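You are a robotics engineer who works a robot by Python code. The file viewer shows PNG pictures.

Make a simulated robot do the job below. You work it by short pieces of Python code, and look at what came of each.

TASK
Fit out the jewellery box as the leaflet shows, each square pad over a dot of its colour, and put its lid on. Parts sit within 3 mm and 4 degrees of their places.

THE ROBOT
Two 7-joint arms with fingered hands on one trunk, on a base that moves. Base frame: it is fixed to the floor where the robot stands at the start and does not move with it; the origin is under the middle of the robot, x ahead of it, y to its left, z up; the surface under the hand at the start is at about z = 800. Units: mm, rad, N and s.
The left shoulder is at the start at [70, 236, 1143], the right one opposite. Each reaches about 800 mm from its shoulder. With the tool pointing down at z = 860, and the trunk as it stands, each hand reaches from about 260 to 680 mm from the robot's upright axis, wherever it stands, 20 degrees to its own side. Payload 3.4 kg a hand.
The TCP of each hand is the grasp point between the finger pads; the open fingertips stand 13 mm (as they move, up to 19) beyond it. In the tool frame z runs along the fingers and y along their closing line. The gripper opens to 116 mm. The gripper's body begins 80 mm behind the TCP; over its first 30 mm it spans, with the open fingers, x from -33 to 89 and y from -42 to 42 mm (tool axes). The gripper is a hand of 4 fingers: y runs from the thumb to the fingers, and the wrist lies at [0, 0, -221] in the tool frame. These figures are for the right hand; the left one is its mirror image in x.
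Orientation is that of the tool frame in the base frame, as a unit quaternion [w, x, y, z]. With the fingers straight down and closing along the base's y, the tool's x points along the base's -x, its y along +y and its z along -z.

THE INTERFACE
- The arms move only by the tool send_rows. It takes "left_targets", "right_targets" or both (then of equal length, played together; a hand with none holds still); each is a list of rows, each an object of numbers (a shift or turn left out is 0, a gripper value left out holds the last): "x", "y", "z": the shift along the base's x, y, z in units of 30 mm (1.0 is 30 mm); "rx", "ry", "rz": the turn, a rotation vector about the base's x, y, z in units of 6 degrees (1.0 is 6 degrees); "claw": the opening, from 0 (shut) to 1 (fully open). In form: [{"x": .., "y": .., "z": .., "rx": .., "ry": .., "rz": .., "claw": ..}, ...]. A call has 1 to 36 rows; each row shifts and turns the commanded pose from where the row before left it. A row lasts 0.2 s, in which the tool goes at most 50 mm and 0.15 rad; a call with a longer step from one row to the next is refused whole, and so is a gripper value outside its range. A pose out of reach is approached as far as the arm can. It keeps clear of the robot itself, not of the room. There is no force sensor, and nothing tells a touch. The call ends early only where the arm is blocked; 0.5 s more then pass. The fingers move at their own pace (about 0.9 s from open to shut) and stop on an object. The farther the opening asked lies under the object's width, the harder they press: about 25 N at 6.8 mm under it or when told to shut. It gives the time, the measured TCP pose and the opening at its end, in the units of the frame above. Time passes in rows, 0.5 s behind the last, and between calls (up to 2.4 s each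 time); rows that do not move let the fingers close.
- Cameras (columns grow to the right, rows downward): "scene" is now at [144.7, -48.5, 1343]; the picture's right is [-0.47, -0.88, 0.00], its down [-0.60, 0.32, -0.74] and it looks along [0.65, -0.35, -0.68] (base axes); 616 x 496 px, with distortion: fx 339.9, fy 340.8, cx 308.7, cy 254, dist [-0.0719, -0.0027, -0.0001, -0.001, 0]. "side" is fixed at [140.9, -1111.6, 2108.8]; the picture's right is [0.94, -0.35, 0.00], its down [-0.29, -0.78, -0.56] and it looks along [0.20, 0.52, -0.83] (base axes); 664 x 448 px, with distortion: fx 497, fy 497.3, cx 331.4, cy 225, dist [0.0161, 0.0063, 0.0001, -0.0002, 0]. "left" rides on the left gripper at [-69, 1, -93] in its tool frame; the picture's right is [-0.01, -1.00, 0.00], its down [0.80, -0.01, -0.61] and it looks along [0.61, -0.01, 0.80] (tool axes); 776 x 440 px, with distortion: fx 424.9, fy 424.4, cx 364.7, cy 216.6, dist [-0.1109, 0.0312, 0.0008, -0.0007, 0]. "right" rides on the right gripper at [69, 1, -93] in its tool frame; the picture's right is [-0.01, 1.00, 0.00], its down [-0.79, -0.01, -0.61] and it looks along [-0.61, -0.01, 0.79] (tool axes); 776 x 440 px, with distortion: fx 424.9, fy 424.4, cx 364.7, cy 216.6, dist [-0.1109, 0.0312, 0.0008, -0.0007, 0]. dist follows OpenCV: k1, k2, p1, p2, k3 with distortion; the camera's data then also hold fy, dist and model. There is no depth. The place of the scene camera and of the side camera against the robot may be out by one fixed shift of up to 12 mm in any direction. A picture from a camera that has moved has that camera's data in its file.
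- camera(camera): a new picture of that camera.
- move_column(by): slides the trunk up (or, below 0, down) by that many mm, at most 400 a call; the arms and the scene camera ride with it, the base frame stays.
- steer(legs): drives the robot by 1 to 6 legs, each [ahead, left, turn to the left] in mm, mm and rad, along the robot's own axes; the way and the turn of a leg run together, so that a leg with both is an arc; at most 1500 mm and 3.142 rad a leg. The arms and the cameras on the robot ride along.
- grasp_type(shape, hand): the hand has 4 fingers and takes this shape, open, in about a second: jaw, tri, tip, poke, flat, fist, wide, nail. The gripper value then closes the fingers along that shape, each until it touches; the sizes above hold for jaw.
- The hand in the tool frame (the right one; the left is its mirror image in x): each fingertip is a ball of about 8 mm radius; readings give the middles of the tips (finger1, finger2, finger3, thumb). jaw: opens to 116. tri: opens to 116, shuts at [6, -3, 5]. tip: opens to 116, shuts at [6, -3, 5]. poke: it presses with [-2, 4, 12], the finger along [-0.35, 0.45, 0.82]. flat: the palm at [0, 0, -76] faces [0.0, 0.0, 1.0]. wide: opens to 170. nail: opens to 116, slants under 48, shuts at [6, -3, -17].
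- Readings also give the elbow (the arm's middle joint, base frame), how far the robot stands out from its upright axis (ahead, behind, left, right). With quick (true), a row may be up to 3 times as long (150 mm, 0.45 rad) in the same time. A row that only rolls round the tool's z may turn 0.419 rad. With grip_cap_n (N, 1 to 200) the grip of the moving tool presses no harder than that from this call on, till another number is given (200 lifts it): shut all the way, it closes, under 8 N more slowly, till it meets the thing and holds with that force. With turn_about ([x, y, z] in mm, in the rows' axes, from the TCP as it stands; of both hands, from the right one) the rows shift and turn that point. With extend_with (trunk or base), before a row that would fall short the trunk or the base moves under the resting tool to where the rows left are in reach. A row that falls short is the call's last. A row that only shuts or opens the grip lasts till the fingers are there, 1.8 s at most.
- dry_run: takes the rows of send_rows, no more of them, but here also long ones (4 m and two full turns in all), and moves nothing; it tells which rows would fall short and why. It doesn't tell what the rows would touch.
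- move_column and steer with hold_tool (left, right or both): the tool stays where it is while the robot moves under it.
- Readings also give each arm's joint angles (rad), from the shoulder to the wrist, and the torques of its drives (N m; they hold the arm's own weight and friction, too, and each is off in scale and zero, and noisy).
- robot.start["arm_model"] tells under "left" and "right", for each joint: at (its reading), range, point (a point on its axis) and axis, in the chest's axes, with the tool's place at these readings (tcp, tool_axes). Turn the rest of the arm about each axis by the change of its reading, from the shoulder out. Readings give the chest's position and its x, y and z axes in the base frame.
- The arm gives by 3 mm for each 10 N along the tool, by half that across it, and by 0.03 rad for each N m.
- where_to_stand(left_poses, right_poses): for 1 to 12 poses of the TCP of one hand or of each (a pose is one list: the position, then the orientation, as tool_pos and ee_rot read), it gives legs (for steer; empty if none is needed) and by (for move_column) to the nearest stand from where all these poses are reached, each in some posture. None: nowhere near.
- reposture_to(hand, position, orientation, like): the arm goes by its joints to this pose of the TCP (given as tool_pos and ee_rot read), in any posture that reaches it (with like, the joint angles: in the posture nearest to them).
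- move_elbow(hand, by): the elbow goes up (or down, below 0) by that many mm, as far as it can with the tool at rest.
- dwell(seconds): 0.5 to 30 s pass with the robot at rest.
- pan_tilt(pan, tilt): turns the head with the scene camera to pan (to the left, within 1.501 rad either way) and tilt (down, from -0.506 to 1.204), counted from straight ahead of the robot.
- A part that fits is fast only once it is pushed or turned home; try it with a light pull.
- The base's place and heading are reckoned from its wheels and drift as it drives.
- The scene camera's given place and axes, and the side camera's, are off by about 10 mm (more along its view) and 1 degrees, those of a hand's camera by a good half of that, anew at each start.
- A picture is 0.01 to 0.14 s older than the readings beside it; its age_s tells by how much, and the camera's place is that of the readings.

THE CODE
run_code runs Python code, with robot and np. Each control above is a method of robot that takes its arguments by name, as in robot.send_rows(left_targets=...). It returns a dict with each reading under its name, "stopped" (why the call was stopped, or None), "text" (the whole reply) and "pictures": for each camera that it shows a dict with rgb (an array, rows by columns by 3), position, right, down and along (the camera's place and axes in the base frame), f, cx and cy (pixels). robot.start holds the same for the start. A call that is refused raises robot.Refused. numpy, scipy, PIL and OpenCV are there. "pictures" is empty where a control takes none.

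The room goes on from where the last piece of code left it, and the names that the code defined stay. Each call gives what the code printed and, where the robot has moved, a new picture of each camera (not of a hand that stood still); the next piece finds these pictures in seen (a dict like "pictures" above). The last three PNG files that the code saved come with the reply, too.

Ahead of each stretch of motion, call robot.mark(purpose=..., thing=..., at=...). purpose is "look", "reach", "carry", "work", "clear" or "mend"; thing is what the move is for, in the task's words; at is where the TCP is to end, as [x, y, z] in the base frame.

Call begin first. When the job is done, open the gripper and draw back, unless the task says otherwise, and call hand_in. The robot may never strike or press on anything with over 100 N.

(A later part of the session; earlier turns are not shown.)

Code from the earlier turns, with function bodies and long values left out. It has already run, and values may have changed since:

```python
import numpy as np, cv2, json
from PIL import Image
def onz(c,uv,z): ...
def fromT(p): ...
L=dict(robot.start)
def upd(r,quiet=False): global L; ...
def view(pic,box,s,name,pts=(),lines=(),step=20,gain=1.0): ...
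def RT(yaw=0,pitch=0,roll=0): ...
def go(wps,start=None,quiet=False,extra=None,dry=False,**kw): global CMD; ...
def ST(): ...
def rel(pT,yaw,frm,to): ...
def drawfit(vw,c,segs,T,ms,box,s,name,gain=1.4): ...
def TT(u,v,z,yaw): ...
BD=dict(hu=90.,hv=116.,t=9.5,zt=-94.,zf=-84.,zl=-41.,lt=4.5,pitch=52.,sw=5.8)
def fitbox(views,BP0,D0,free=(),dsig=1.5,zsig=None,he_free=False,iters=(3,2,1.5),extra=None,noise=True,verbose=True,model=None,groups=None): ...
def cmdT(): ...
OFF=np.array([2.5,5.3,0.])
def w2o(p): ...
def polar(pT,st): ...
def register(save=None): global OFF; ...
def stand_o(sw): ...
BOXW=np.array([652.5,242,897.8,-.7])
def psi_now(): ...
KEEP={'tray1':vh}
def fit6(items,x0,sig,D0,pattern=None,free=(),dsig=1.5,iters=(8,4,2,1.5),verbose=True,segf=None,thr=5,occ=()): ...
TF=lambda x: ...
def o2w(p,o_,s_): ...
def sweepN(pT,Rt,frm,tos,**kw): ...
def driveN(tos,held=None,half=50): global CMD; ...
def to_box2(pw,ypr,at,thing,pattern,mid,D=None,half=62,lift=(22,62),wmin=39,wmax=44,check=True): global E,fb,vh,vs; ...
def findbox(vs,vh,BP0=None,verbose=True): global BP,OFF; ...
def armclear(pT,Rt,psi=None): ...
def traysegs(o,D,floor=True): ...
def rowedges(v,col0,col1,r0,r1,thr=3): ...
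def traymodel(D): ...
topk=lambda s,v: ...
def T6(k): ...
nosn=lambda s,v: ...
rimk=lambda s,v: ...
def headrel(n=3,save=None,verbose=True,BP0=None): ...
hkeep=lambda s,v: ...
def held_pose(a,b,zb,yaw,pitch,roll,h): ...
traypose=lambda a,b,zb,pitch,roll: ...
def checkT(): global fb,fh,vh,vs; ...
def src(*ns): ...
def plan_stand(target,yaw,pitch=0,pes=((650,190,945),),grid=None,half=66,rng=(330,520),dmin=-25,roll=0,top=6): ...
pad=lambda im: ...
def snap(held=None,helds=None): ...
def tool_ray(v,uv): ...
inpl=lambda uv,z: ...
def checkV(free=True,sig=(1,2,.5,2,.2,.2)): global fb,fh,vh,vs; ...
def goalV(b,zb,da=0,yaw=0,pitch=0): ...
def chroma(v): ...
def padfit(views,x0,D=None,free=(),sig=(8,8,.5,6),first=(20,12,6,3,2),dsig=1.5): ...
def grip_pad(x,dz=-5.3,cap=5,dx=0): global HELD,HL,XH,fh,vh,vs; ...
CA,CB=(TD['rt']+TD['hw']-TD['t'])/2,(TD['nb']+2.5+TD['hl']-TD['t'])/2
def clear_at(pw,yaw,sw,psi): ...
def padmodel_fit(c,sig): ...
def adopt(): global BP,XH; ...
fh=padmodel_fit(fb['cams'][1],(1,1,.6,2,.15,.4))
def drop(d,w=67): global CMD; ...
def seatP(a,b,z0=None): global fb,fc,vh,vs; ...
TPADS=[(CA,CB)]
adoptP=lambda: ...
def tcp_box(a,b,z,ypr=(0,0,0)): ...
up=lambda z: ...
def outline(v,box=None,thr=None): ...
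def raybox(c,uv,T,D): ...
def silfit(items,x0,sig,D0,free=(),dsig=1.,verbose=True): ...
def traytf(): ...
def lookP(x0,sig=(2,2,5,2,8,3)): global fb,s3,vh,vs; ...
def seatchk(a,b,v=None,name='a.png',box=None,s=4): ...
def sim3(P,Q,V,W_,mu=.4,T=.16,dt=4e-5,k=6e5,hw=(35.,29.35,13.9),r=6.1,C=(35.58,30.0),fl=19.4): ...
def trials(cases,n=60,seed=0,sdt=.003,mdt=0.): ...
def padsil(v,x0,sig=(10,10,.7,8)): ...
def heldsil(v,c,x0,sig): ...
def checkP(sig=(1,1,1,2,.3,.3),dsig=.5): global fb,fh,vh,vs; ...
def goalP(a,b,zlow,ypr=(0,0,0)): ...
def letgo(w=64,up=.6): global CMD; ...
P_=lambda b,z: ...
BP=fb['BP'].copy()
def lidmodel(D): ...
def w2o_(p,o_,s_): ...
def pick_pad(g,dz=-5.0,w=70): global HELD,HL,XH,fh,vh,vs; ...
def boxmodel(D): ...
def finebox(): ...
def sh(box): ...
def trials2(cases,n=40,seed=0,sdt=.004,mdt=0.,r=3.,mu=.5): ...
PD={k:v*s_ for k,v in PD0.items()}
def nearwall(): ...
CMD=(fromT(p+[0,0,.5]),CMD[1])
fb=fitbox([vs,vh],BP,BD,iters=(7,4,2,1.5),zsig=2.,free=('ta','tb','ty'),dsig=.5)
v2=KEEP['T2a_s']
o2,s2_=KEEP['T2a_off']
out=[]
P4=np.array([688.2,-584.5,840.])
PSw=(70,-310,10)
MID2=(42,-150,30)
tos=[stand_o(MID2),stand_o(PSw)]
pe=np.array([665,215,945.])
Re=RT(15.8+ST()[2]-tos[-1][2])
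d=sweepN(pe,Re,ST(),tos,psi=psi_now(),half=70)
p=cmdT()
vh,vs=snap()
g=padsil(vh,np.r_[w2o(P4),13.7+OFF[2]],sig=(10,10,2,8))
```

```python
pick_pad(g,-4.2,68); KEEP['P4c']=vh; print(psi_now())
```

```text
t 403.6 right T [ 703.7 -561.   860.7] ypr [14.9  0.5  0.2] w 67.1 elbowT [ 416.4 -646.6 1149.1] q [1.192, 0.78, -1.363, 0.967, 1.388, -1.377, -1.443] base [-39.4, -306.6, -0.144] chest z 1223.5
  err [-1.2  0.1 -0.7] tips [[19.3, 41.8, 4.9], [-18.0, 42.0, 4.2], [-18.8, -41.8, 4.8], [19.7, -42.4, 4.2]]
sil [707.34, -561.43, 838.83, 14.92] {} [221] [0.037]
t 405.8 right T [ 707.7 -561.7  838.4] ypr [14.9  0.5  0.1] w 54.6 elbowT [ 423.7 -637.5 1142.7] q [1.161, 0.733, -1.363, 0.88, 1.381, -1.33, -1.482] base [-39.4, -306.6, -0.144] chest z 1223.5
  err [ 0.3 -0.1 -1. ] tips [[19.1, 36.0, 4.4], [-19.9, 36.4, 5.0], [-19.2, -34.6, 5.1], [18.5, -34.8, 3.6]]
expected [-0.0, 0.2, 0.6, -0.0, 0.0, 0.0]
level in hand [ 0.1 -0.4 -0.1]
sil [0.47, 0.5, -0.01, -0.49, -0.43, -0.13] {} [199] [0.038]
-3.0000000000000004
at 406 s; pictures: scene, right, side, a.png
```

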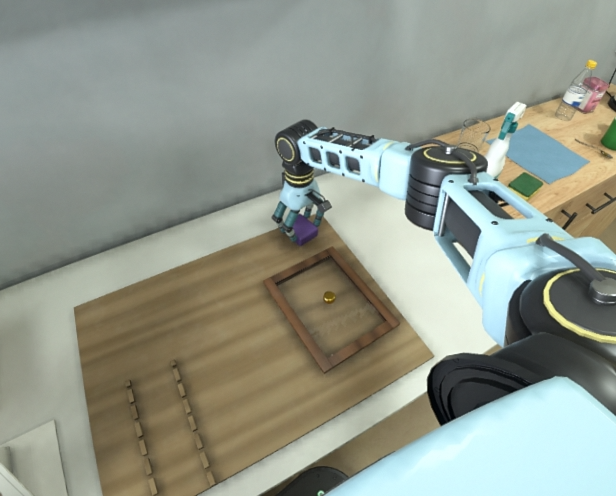

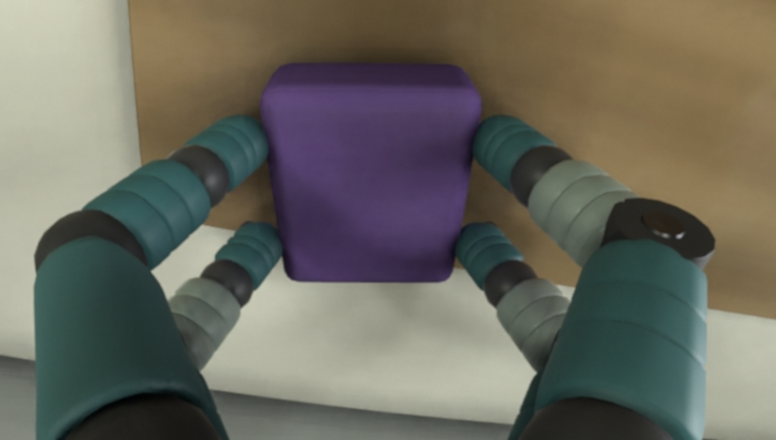

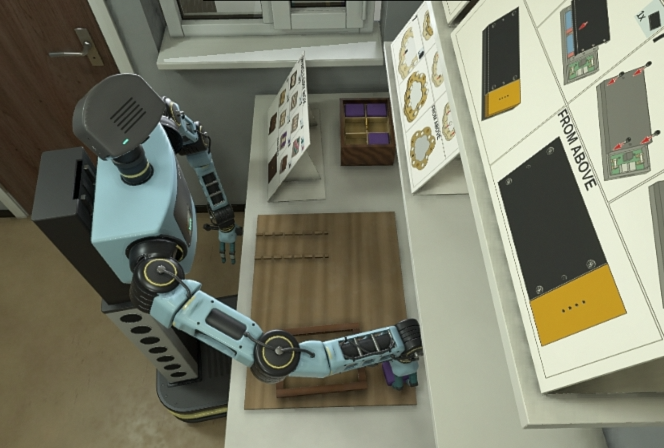

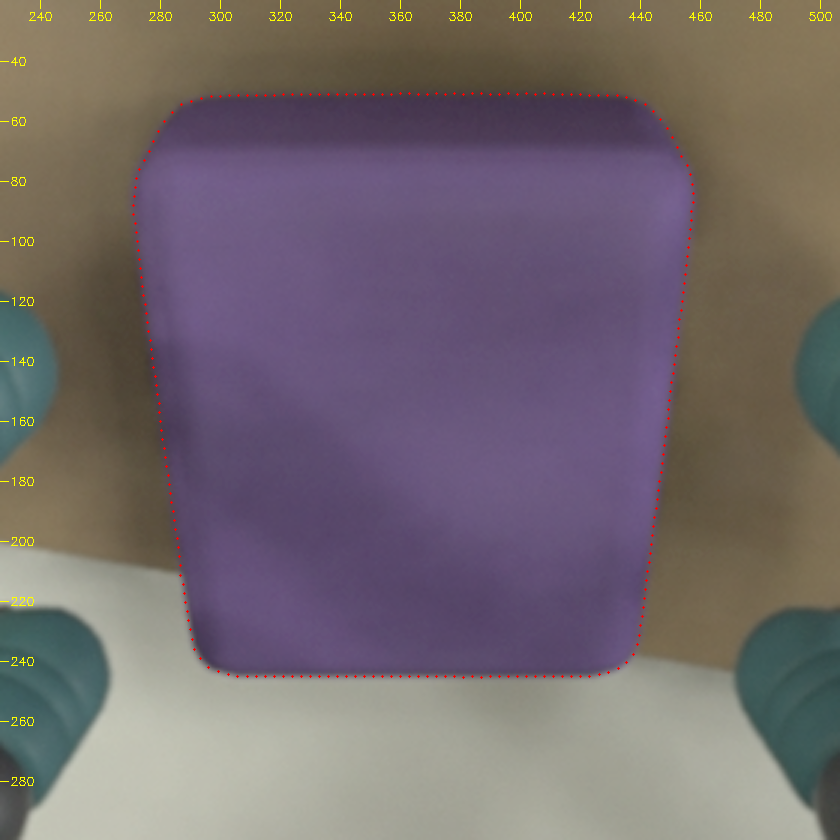

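```python
pw=np.array([622,182,952.]); BOXW[2]=898.5
to_box2(pw,(1,0,-5.5),[613.5,175,906],'purple pad',None,MID2,half=66,lift=(20,58),wmin=52,wmax=58,check=False)
E=checkP(sig=(.7,1,.6,2,.2,.3)); adopt()
drawfit(vh,fb['cams'][1],fb['S'],TT(*fb['BP']),fb['MS'][1],(0,0,776,440),2,'a.png');
```

```text
[ 605.8 -532.2  952. ] {'leaf': 50, 'wall': 137, 'shelf': 53, 'box': 22, 'lowshelf': 36, 'sill': 116} (421, -14)
t 408.5 right T [ 604.6 -534.8  950.8] ypr [-41.9   0.1  -5.4] w 54.3 elbowT [ 380.3 -711.4 1184.9] q [1.276, 1.073, -1.344, 1.649, 1.422, -1.642, -0.066] base [-39.4, -306.6, -0.144] chest z 1223.0
  err [-1.2 -2.6 -1.2] tips [[19.1, 36.0, 4.4], [-19.9, 36.4, 5.0], [-19.2, -34.6, 5.1], [19.1, -34.6, 4.8]]
sweep {'leaf': 50, 'wall': 137, 'shelf': 60, 'box': 22, 'lowshelf': 36, 'sill': 116}
t 411.9 right T [618.5 209.3 952. ] ypr [ 3.5  0.4 -5.6] w 54.2 elbowT [ 586.9  -72.5 1184.5] q [1.276, 1.072, -1.344, 1.644, 1.426, -1.644, -0.072] base [67.6, -38.3, 0.649] chest z 1222.9
stand [ 76.7 -12.3  57.6]
[649.7, 265.7, 898.6, 2.2] [81, 63]; [640.6, 264.6, 898.9, 1.3] [82, 101]; [657.8, 270.0, 894.5, 0.5] [70, 55]; [646.7, 253.3, 902.4, 1.5] [60, 96]; [649.0, 275.6, 898.4, 1.9] [83, 114]; [636.2, 253.2, 902.2, 1.9] [42, 113]; [640.6, 274.8, 898.3, 1.7] [85, 192]; [657.3, 275.5, 898.4, 1.7] [80, 122]; [658.3, 261.9, 893.8, 0.5] [46, 74]; 
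box [640.6 274.8 898.3   1.7] [-0.3  8.7  2.4]
box [639.67, 275.64, 898.54, 1.85] {'ta': -1.41, 'tb': -0.34, 'ty': 0.12, 'd1': -0.35, 'd2': 0.04, 'e1': -0.64, 'e2': 0.4} [93, 242] 0.24
sil [0.35, 0.65, -0.23, -0.44, -0.56, -0.13] {} [196] [0.038]
tray: low [-22.34, -66.58, 49.8] edges [[-43.81, 47.53], [-89.34, 52.07]] ypr [1.09, -0.15, -5.68] tq [7.34, 1.57, 5.57, 0.07, -0.02, -0.08, -0.04] 
 tips(box) [[-43.5, -30.7, 45.7], [-4.5, -29.2, 44.7], [-3.2, -99.9, 51.5], [-41.5, -100.9, 52.1]]
at 412 s; pictures: scene, right, left, side, a.png
```

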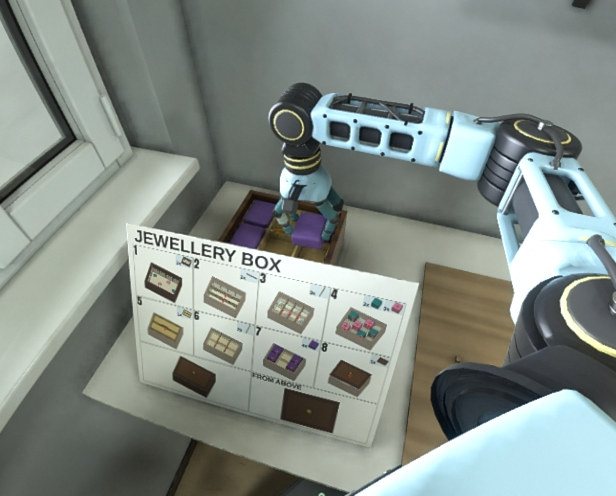

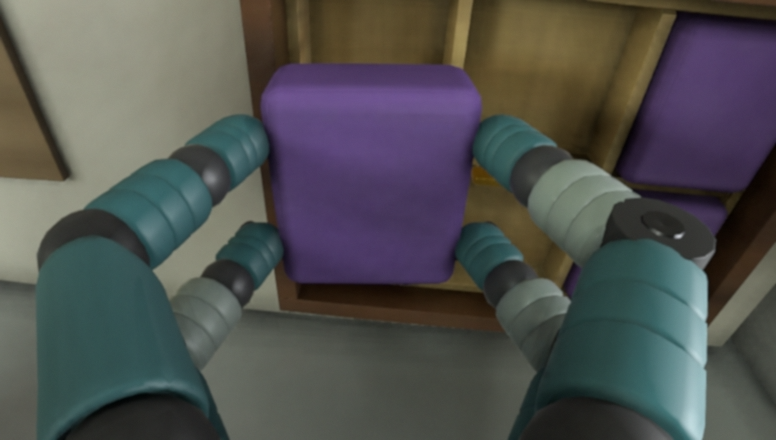

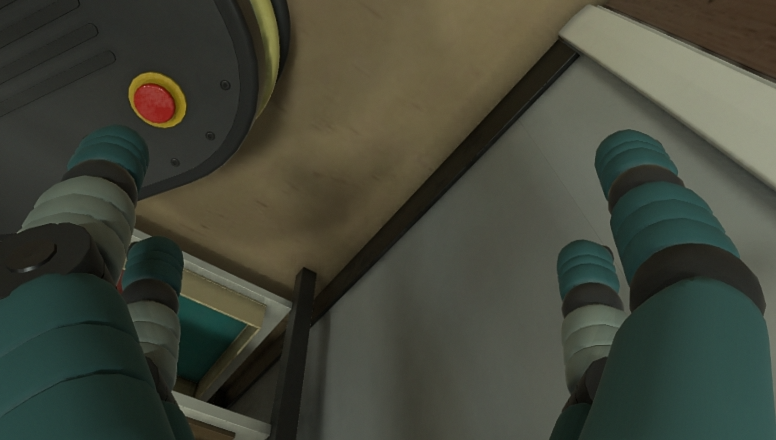

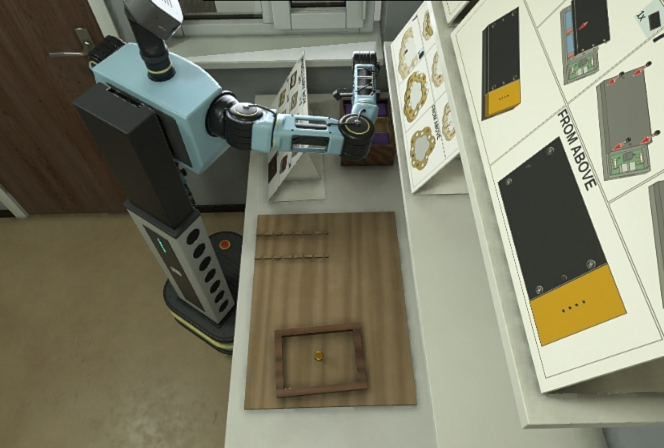

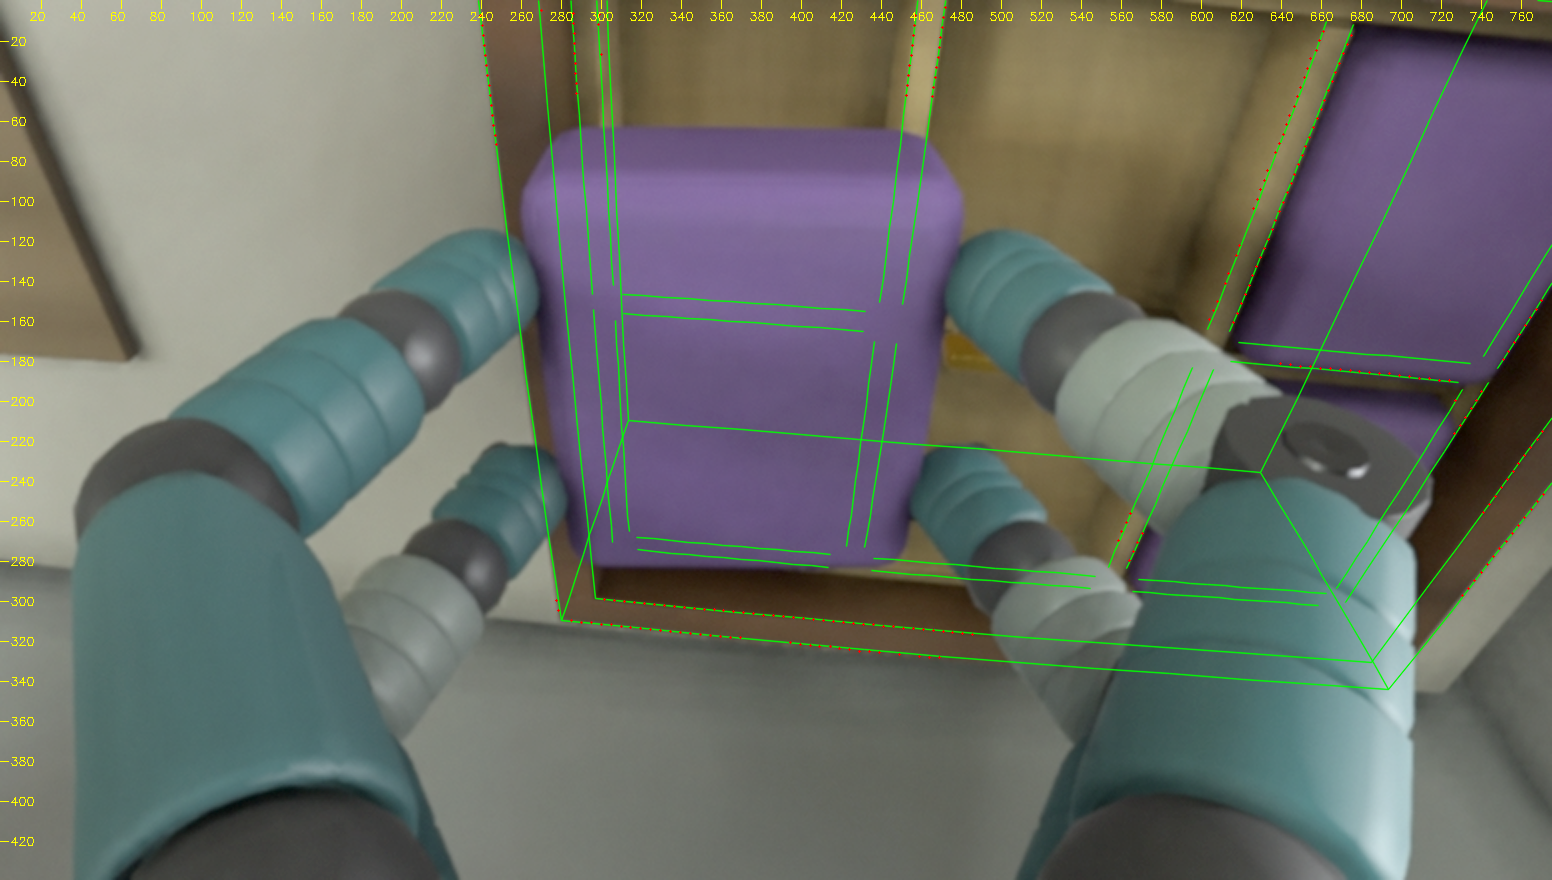

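```python
_bm5=boxmodel
def boxmodel(D):
    S,occ=_bm5(D)
    return [s for s in S if not(abs(s[0][0])<5 and abs(s[1][0])<5 and abs(s[0][1]-s[1][1])>20 and s[0][2]<-10 and (s[0][1]>0 or s[2][0]>0))],occ
BD.update(ta=.2,tb=-.2,ty=0,d1=-.2,d2=0,e1=-.4,e2=.4)
E=checkP(sig=(.7,1,.6,2,.2,.3),dsig=.3); adopt(); XH=fh['x'].copy()
ypr=(0,0,-5.5); tgt=(-38.0,-68.9)
p1,R1=goalP(*tgt,11.5,ypr); print(p1,armclear(p1,R1))
go([(p1+[0,0,22],R1,26),(p1,R1,16)],blend=15)
E=checkP(sig=(.7,1,.4,2,.15,.3),dsig=.3); 
def nearwall(cols=(285,300),thr=20):
    c=fb['cams'][1]; Rb,tb=TT(*fb['BP']); out=[]
    for col in cols:
        ed=rowedges(vh,col-5,col+5,30,75,thr); out.append([(float(((np.ravel(onz(c,[col,e[0]],fb['BP'][2]+BD['tz']))-tb)@Rb)[0].round(2)),e[1]) for e in ed])
    print('near wall in box',out,'model',round(-73.68+fb['D']['ta'],2))
nearwall((400,430,450),12)
drawfit(vh,fb['cams'][1],fb['S'],TT(*fb['BP']),fb['MS'][1],(176,0,776,400),2.5,'a.png');
```

```text
box [640.51, 275.19, 898.62, 1.56] {'ta': 0.25, 'tb': -0.39, 'ty': 0.06, 'd1': -0.27, 'd2': -0.01, 'e1': -0.35, 'e2': 0.44} [92, 223] 0.19
sil [0.35, 0.65, -0.24, -0.45, -0.55, -0.11] {} [196] [0.04]
tray: low [-24.31, -66.38, 49.83] edges [[-43.62, 47.53], [-89.14, 52.12]] ypr [1.43, -0.19, -5.76] tq [7.34, 1.57, 5.57, 0.07, -0.02, -0.08, -0.04] 
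 tips(box) [[-44.1, -30.6, 45.6], [-5.1, -29.0, 44.7], [-3.4, -99.6, 51.6], [-41.7, -100.8, 52.2]]
[605.  206.3 913.7] (array([ 580.,  -76., 1163.]), {'leaf': 59, 'wall': 174, 'shelf': 76})
t 413.2 right T [605.  208.4 912. ] ypr [ 2.4  0.5 -5.2] w 54.2 elbowT [ 585.8  -75.6 1171.5] q [1.197, 1.072, -1.367, 1.67, 1.388, -1.553, -0.017] base [67.6, -38.3, 0.649] chest z 1222.9
  err [-0.   2.  -1.7] tips [[19.1, 36.0, 4.4], [-19.9, 36.4, 5.0], [-19.2, -34.6, 5.1], [19.1, -34.6, 4.8]]
box [640.58, 274.96, 899.68, 1.66] {'ta': 0.16, 'tb': -0.5, 'ty': 0.18, 'd1': -0.34, 'd2': -0.0, 'e1': -0.2, 'e2': 0.47} [72, 443] 0.3
sil [0.29, 0.57, -0.14, -0.42, -0.58, 0.05] {} [168] [0.057]
tray: low [-38.04, -68.39, 10.34] edges [[-45.6, 8.26], [-91.17, 12.42]] ypr [0.2, -0.18, -5.21] tq [6.92, 1.78, 5.42, 0.44, -0.06, -0.05, 0.06] 
 tips(box) [[-57.1, -32.4, 6.5], [-18.1, -31.6, 5.5], [-17.8, -102.3, 12.0], [-56.1, -102.8, 12.5]]
near wall in box [[(-73.74, -28)], [(-73.6, -38)], [(-74.95, 22), (-73.56, -44)]] model -73.52
at 413 s; pictures: scene, right, side, a.png
```

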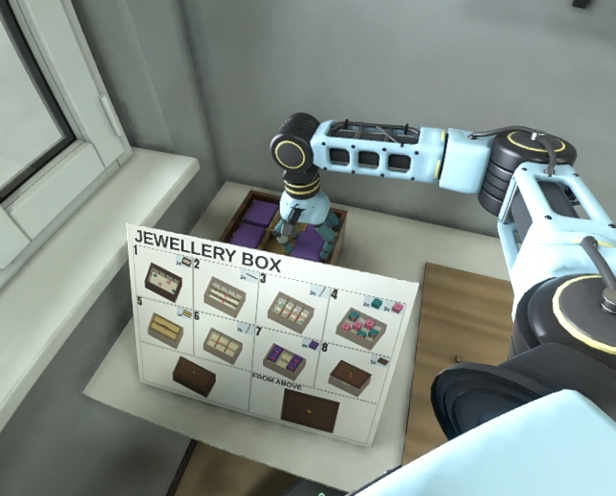

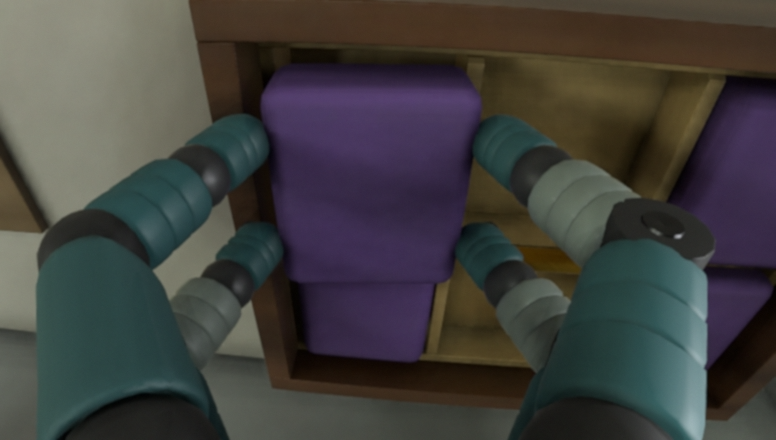

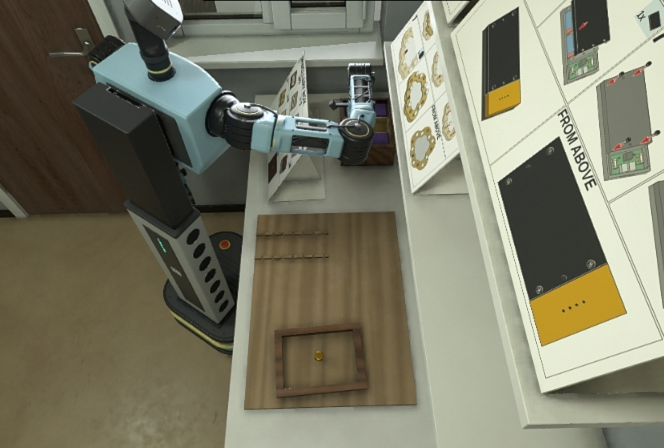

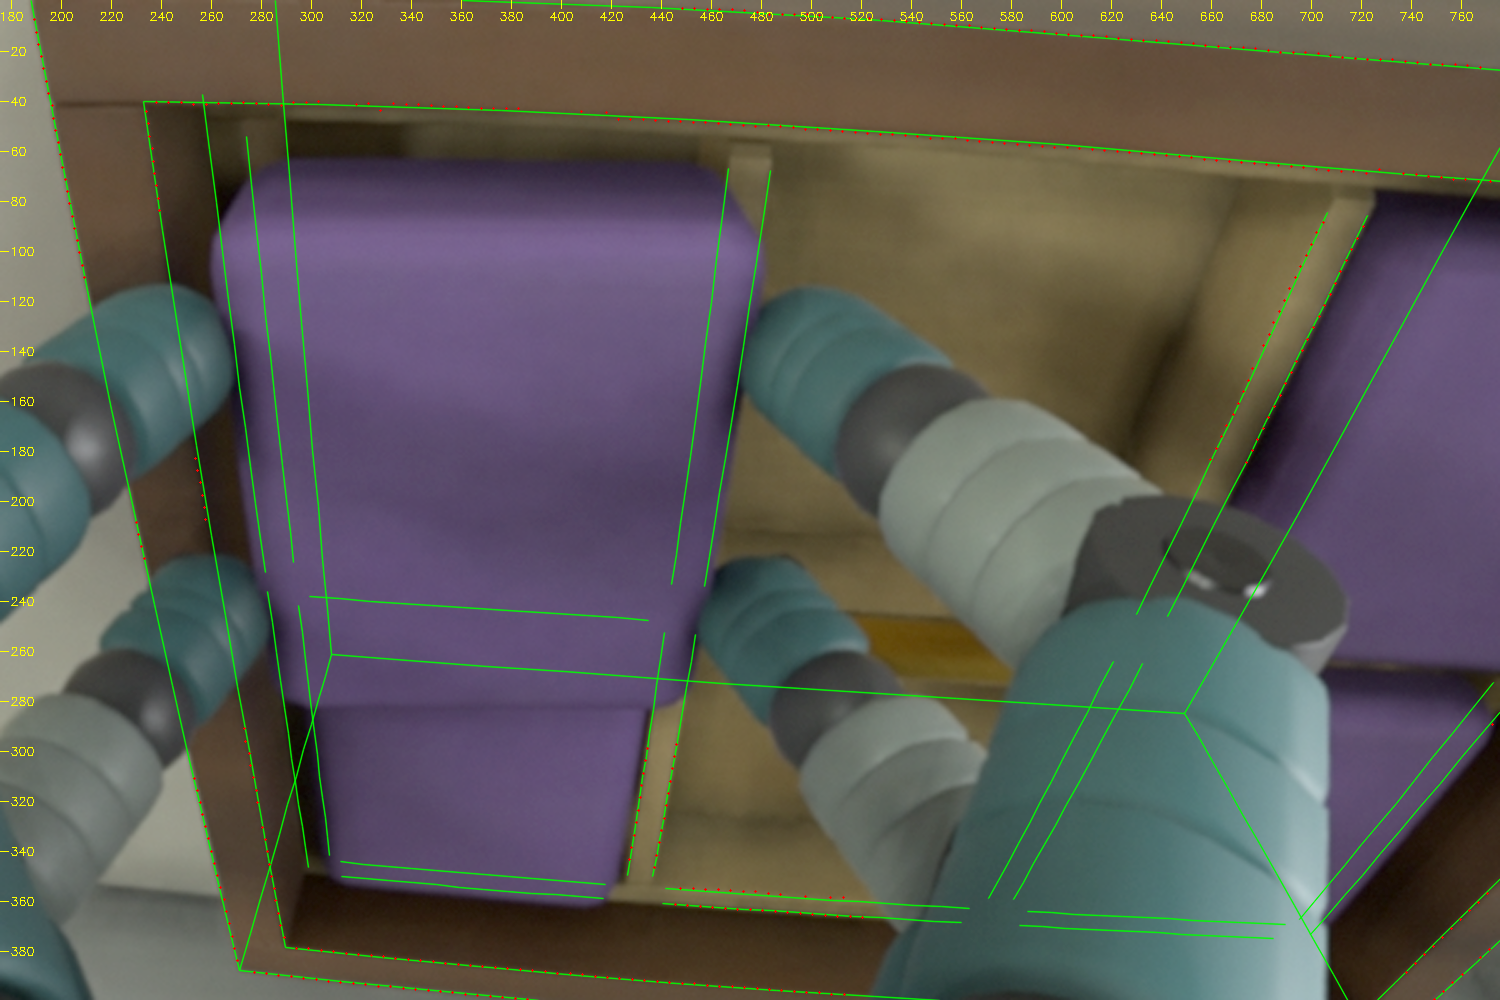

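```python
adopt(); XH=fh['x'].copy(); tgt=(-38.05,-69.15); ypr=(0.25,0,-5.3)
p1,R1=goalP(*tgt,9.6,ypr); p2,R2=goalP(*tgt,6.3,ypr)
L0=dict(L); go([(p1,R1,1.5),(p2,R2,2)],blend=.3)
print(np.array(L['right_joint torques'])-L0['right_joint torques']); E=checkP(sig=(.7,1,.4,2,.15,.3),dsig=.3); nearwall((400,430,450),12); KEEP['P4hold']=vh
view(vh.pic,(220,20,560,320),3,'a.png',gain=1.6);
```

```text
t 414.2 right T [605.9 207.  908.9] ypr [ 2.4  0.5 -5.2] w 54.2 elbowT [ 583.2  -77.7 1169.6] q [1.19, 1.072, -1.368, 1.67, 1.386, -1.546, -0.019] base [67.6, -38.3, 0.649] chest z 1222.9
  err [ 0.8  1.4 -0.7] tips [[19.1, 36.0, 4.4], [-19.9, 36.4, 5.0], [-19.2, -34.6, 5.1], [19.1, -34.6, 4.8]]
[ 0.   0.5  0.  -0.   0.   0.  -0.1]
box [640.77, 275.17, 899.32, 1.6] {'ta': 0.1, 'tb': -0.56, 'ty': 0.19, 'd1': -0.37, 'd2': -0.0, 'e1': -0.15, 'e2': 0.47} [72, 456] 0.35
sil [0.29, 0.54, -0.06, -0.41, -0.59, 0.16] {} [166] [0.075]
tray: low [-38.0, -69.3, 6.68] edges [[-46.52, 4.65], [-92.09, 8.71]] ypr [0.22, -0.2, -5.09] tq [6.95, 2.27, 5.43, 0.41, -0.06, -0.03, -0.01] 
 tips(box) [[-57.1, -33.5, 2.9], [-18.1, -32.6, 2.0], [-17.8, -103.3, 8.4], [-56.1, -103.8, 9.0]]
near wall in box [[(-73.59, -43)], [(-73.49, -49)], [(-74.79, 21), (-73.46, -55)]] model -73.58
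at 414 s; pictures: scene, right, side, a.png
```

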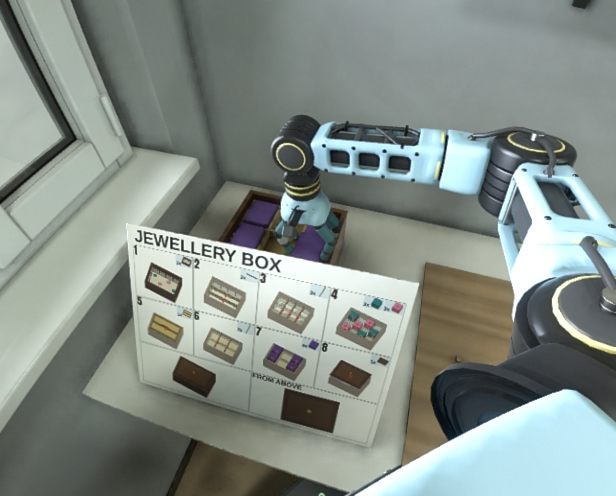

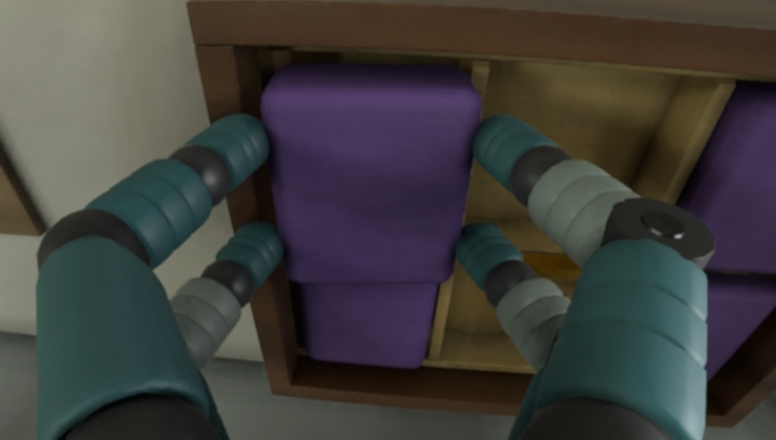

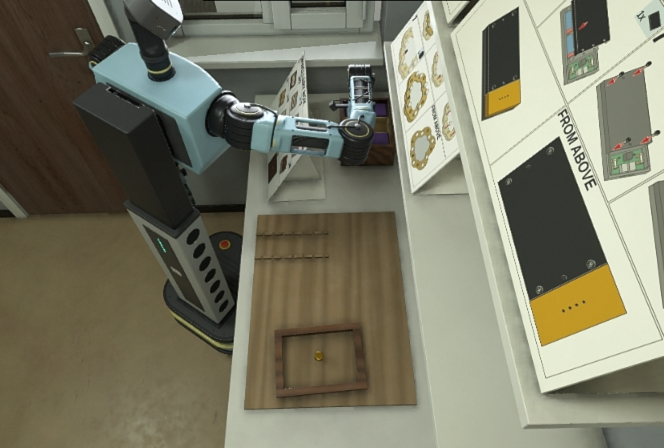

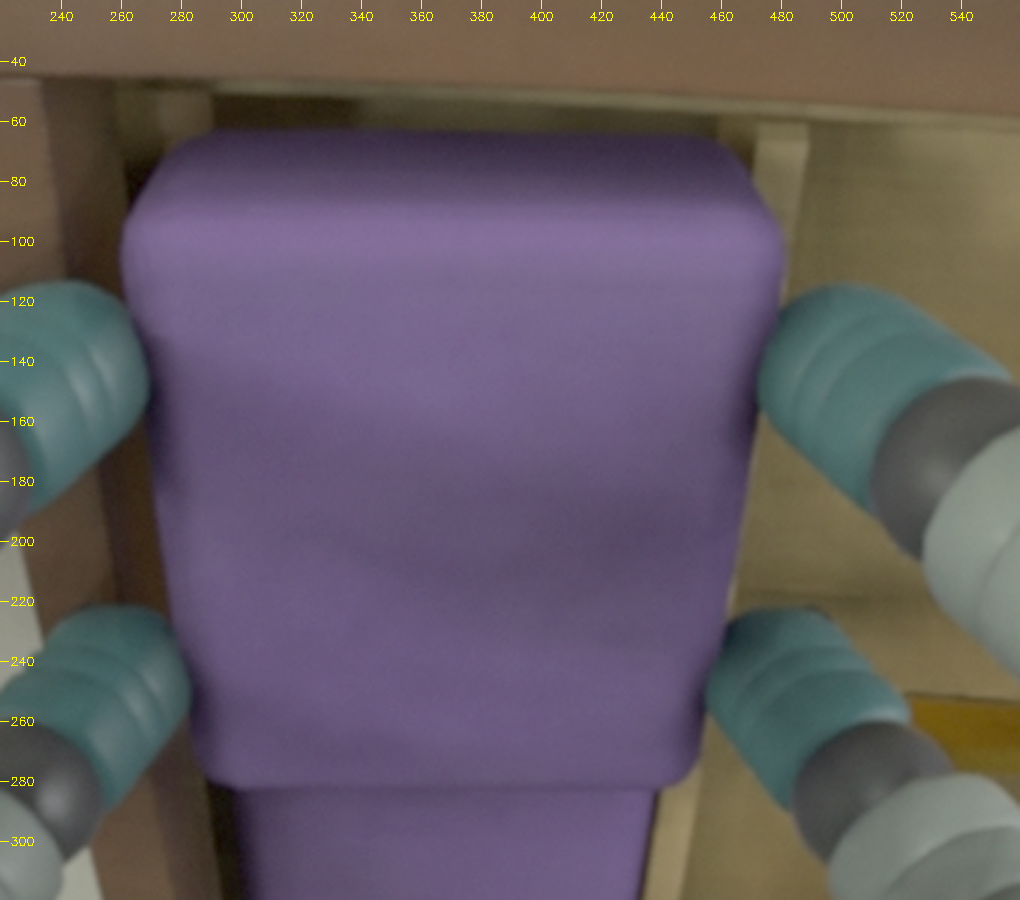

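```python
adopt(); p=cmdT(); robot.mark(purpose='clear',thing='purple pad',at=[float(q) for q in fromT(p+[0,0,30])])
d=np.array([0,.25,-.6]); db=fromT(d)/30
r=upd(robot.send_rows(right_targets=[{'x':float(db[0]),'y':float(db[1]),'z':float(db[2])},{'x':0.},{'claw':62.5/116},{'z':1.5/30}]),True); CMD=(fromT(p+d+[0,0,1.5]),CMD[1]); print(L['right_grip_width'],L['right_joint torques'])
HELD=(None,None); HL=None; TPADS.append((-CA,-CB))
vh,vs=snap(); KEEP['P4rel']=vh; fb=fitbox([vs,vh],BP,BD,iters=(7,4,2,1.5),zsig=2.,free=('ta','tb','ty'),dsig=.3)
f0,f1=seatchk(-CA,-CB,name='a.png',box=(220,20,540,400),s=3)
```

```text
62.0 [7.45, 2.56, 5.6, 0.81, 0.03, -0.17, 0.02]
box [[640.87, 275.71, 899.84, 1.59]] {'ta': np.float64(0.28), 'tb': np.float64(-1.06), 'ty': np.float64(-0.09)} n [77, 520] mad [0.12, 0.32]
fit [-37.73, -69.58, 10.64, 0.08, -0.72, 0.12] {} [99] [0.18]
fit [-38.63, -69.27, 9.32, 0.22, 0.98, 0.07] {} [95] [0.19]
at 416 s; pictures: scene, right, side, a.png
```

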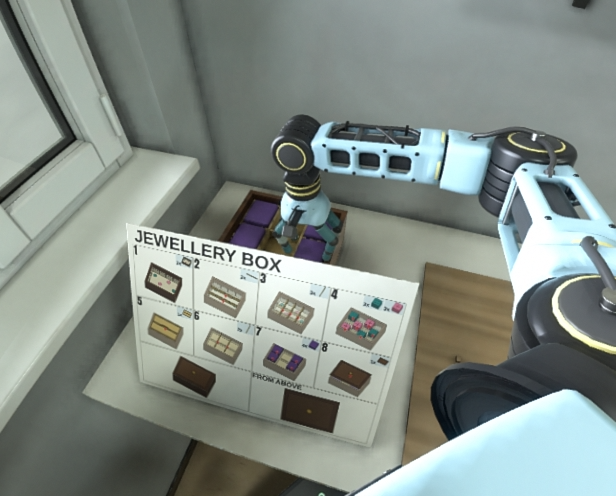

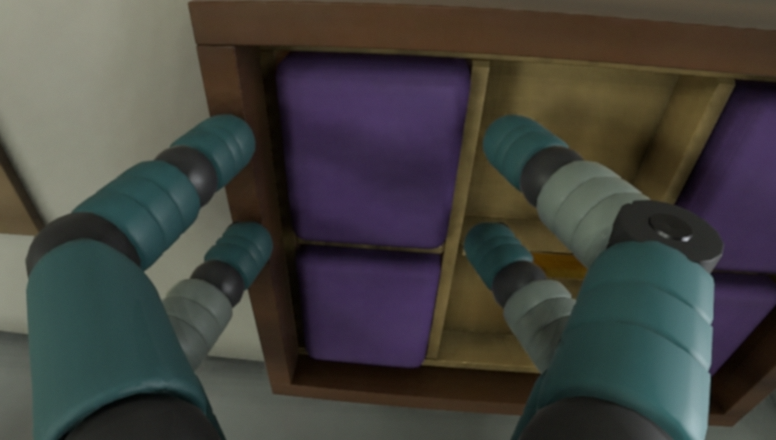

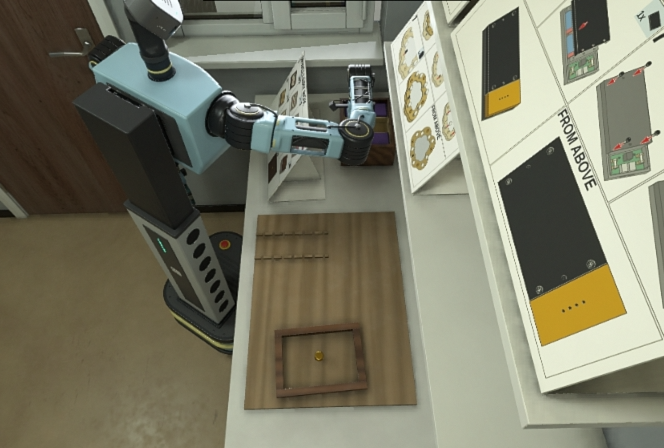

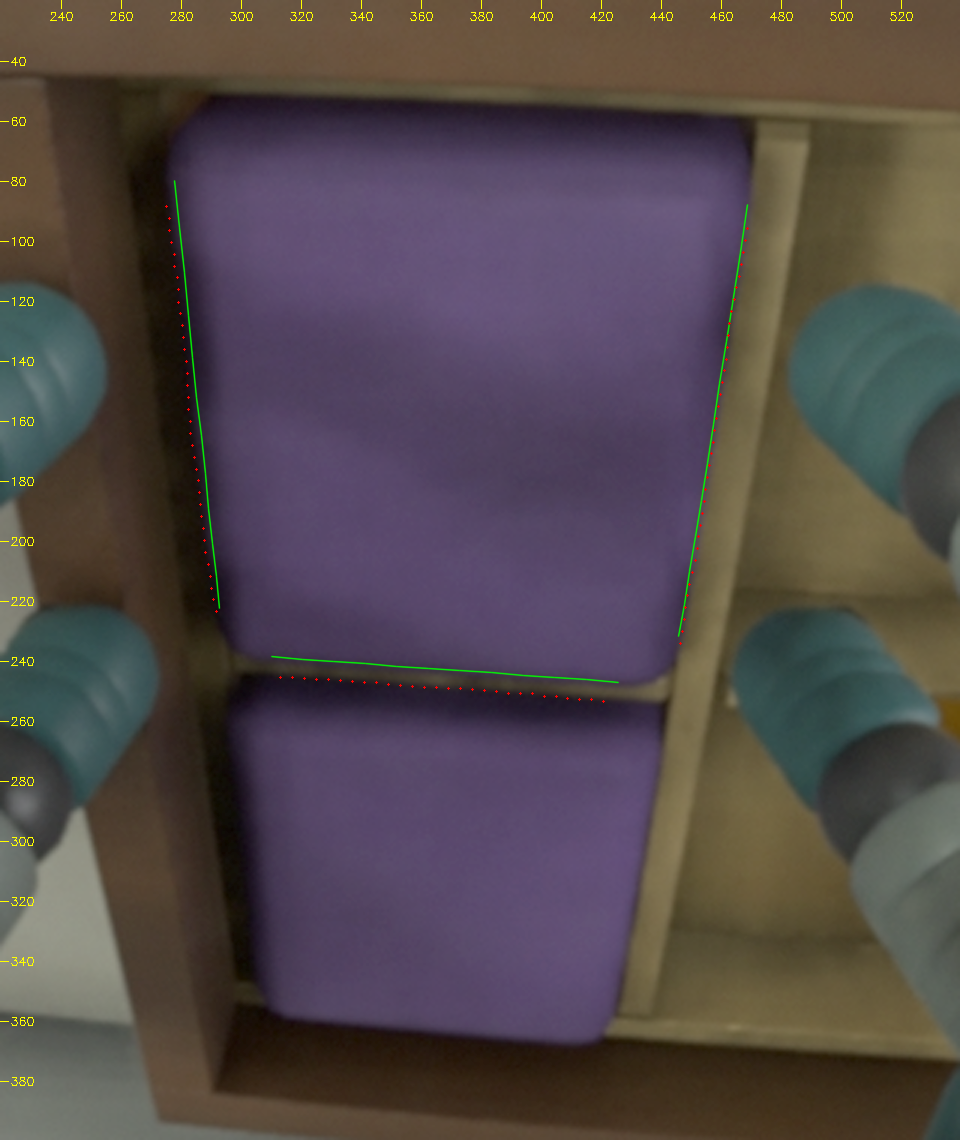

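```python
adoptP()
tiles=[]
for k,(cx,cy) in [('T1b',(330,415)),('T1a',(324,358)),('t3pre',(738,195)),('lid3',(570,135)),('T2a',(125,172)),('t1pre',(448,395)),('lid1',(362,275)),('lid2',(444,355))]:
    y0=min(max(cy-35,0),370); x0=min(cx-35,706); im=view(KEEP[k].pic,(x0,y0,x0+70,y0+70),6,None,step=10,gain=1.2); cv2.putText(im,k,(300,410),0,.7,(255,255,255),2); tiles.append(im)
Image.fromarray(np.vstack([np.hstack(tiles[:4]),np.hstack(tiles[4:])])).save('a.png')
A_=view(KEEP['T2b'].pic,(0,255,330,360),4,None,gain=1.7); B_=view(KEEP['P3c'].pic,(0,150,330,260),4,None,gain=1.7); C_=view(KEEP['T2c'].pic,(0,300,330,400),4,None,gain=1.7)
Image.fromarray(np.vstack([A_,B_,C_])).save('b.png')
view(vs.pic,(265,340,385,440),9,'c.png',step=0);
```

```text
at 416 s; pictures: a.png, b.png, c.png
```

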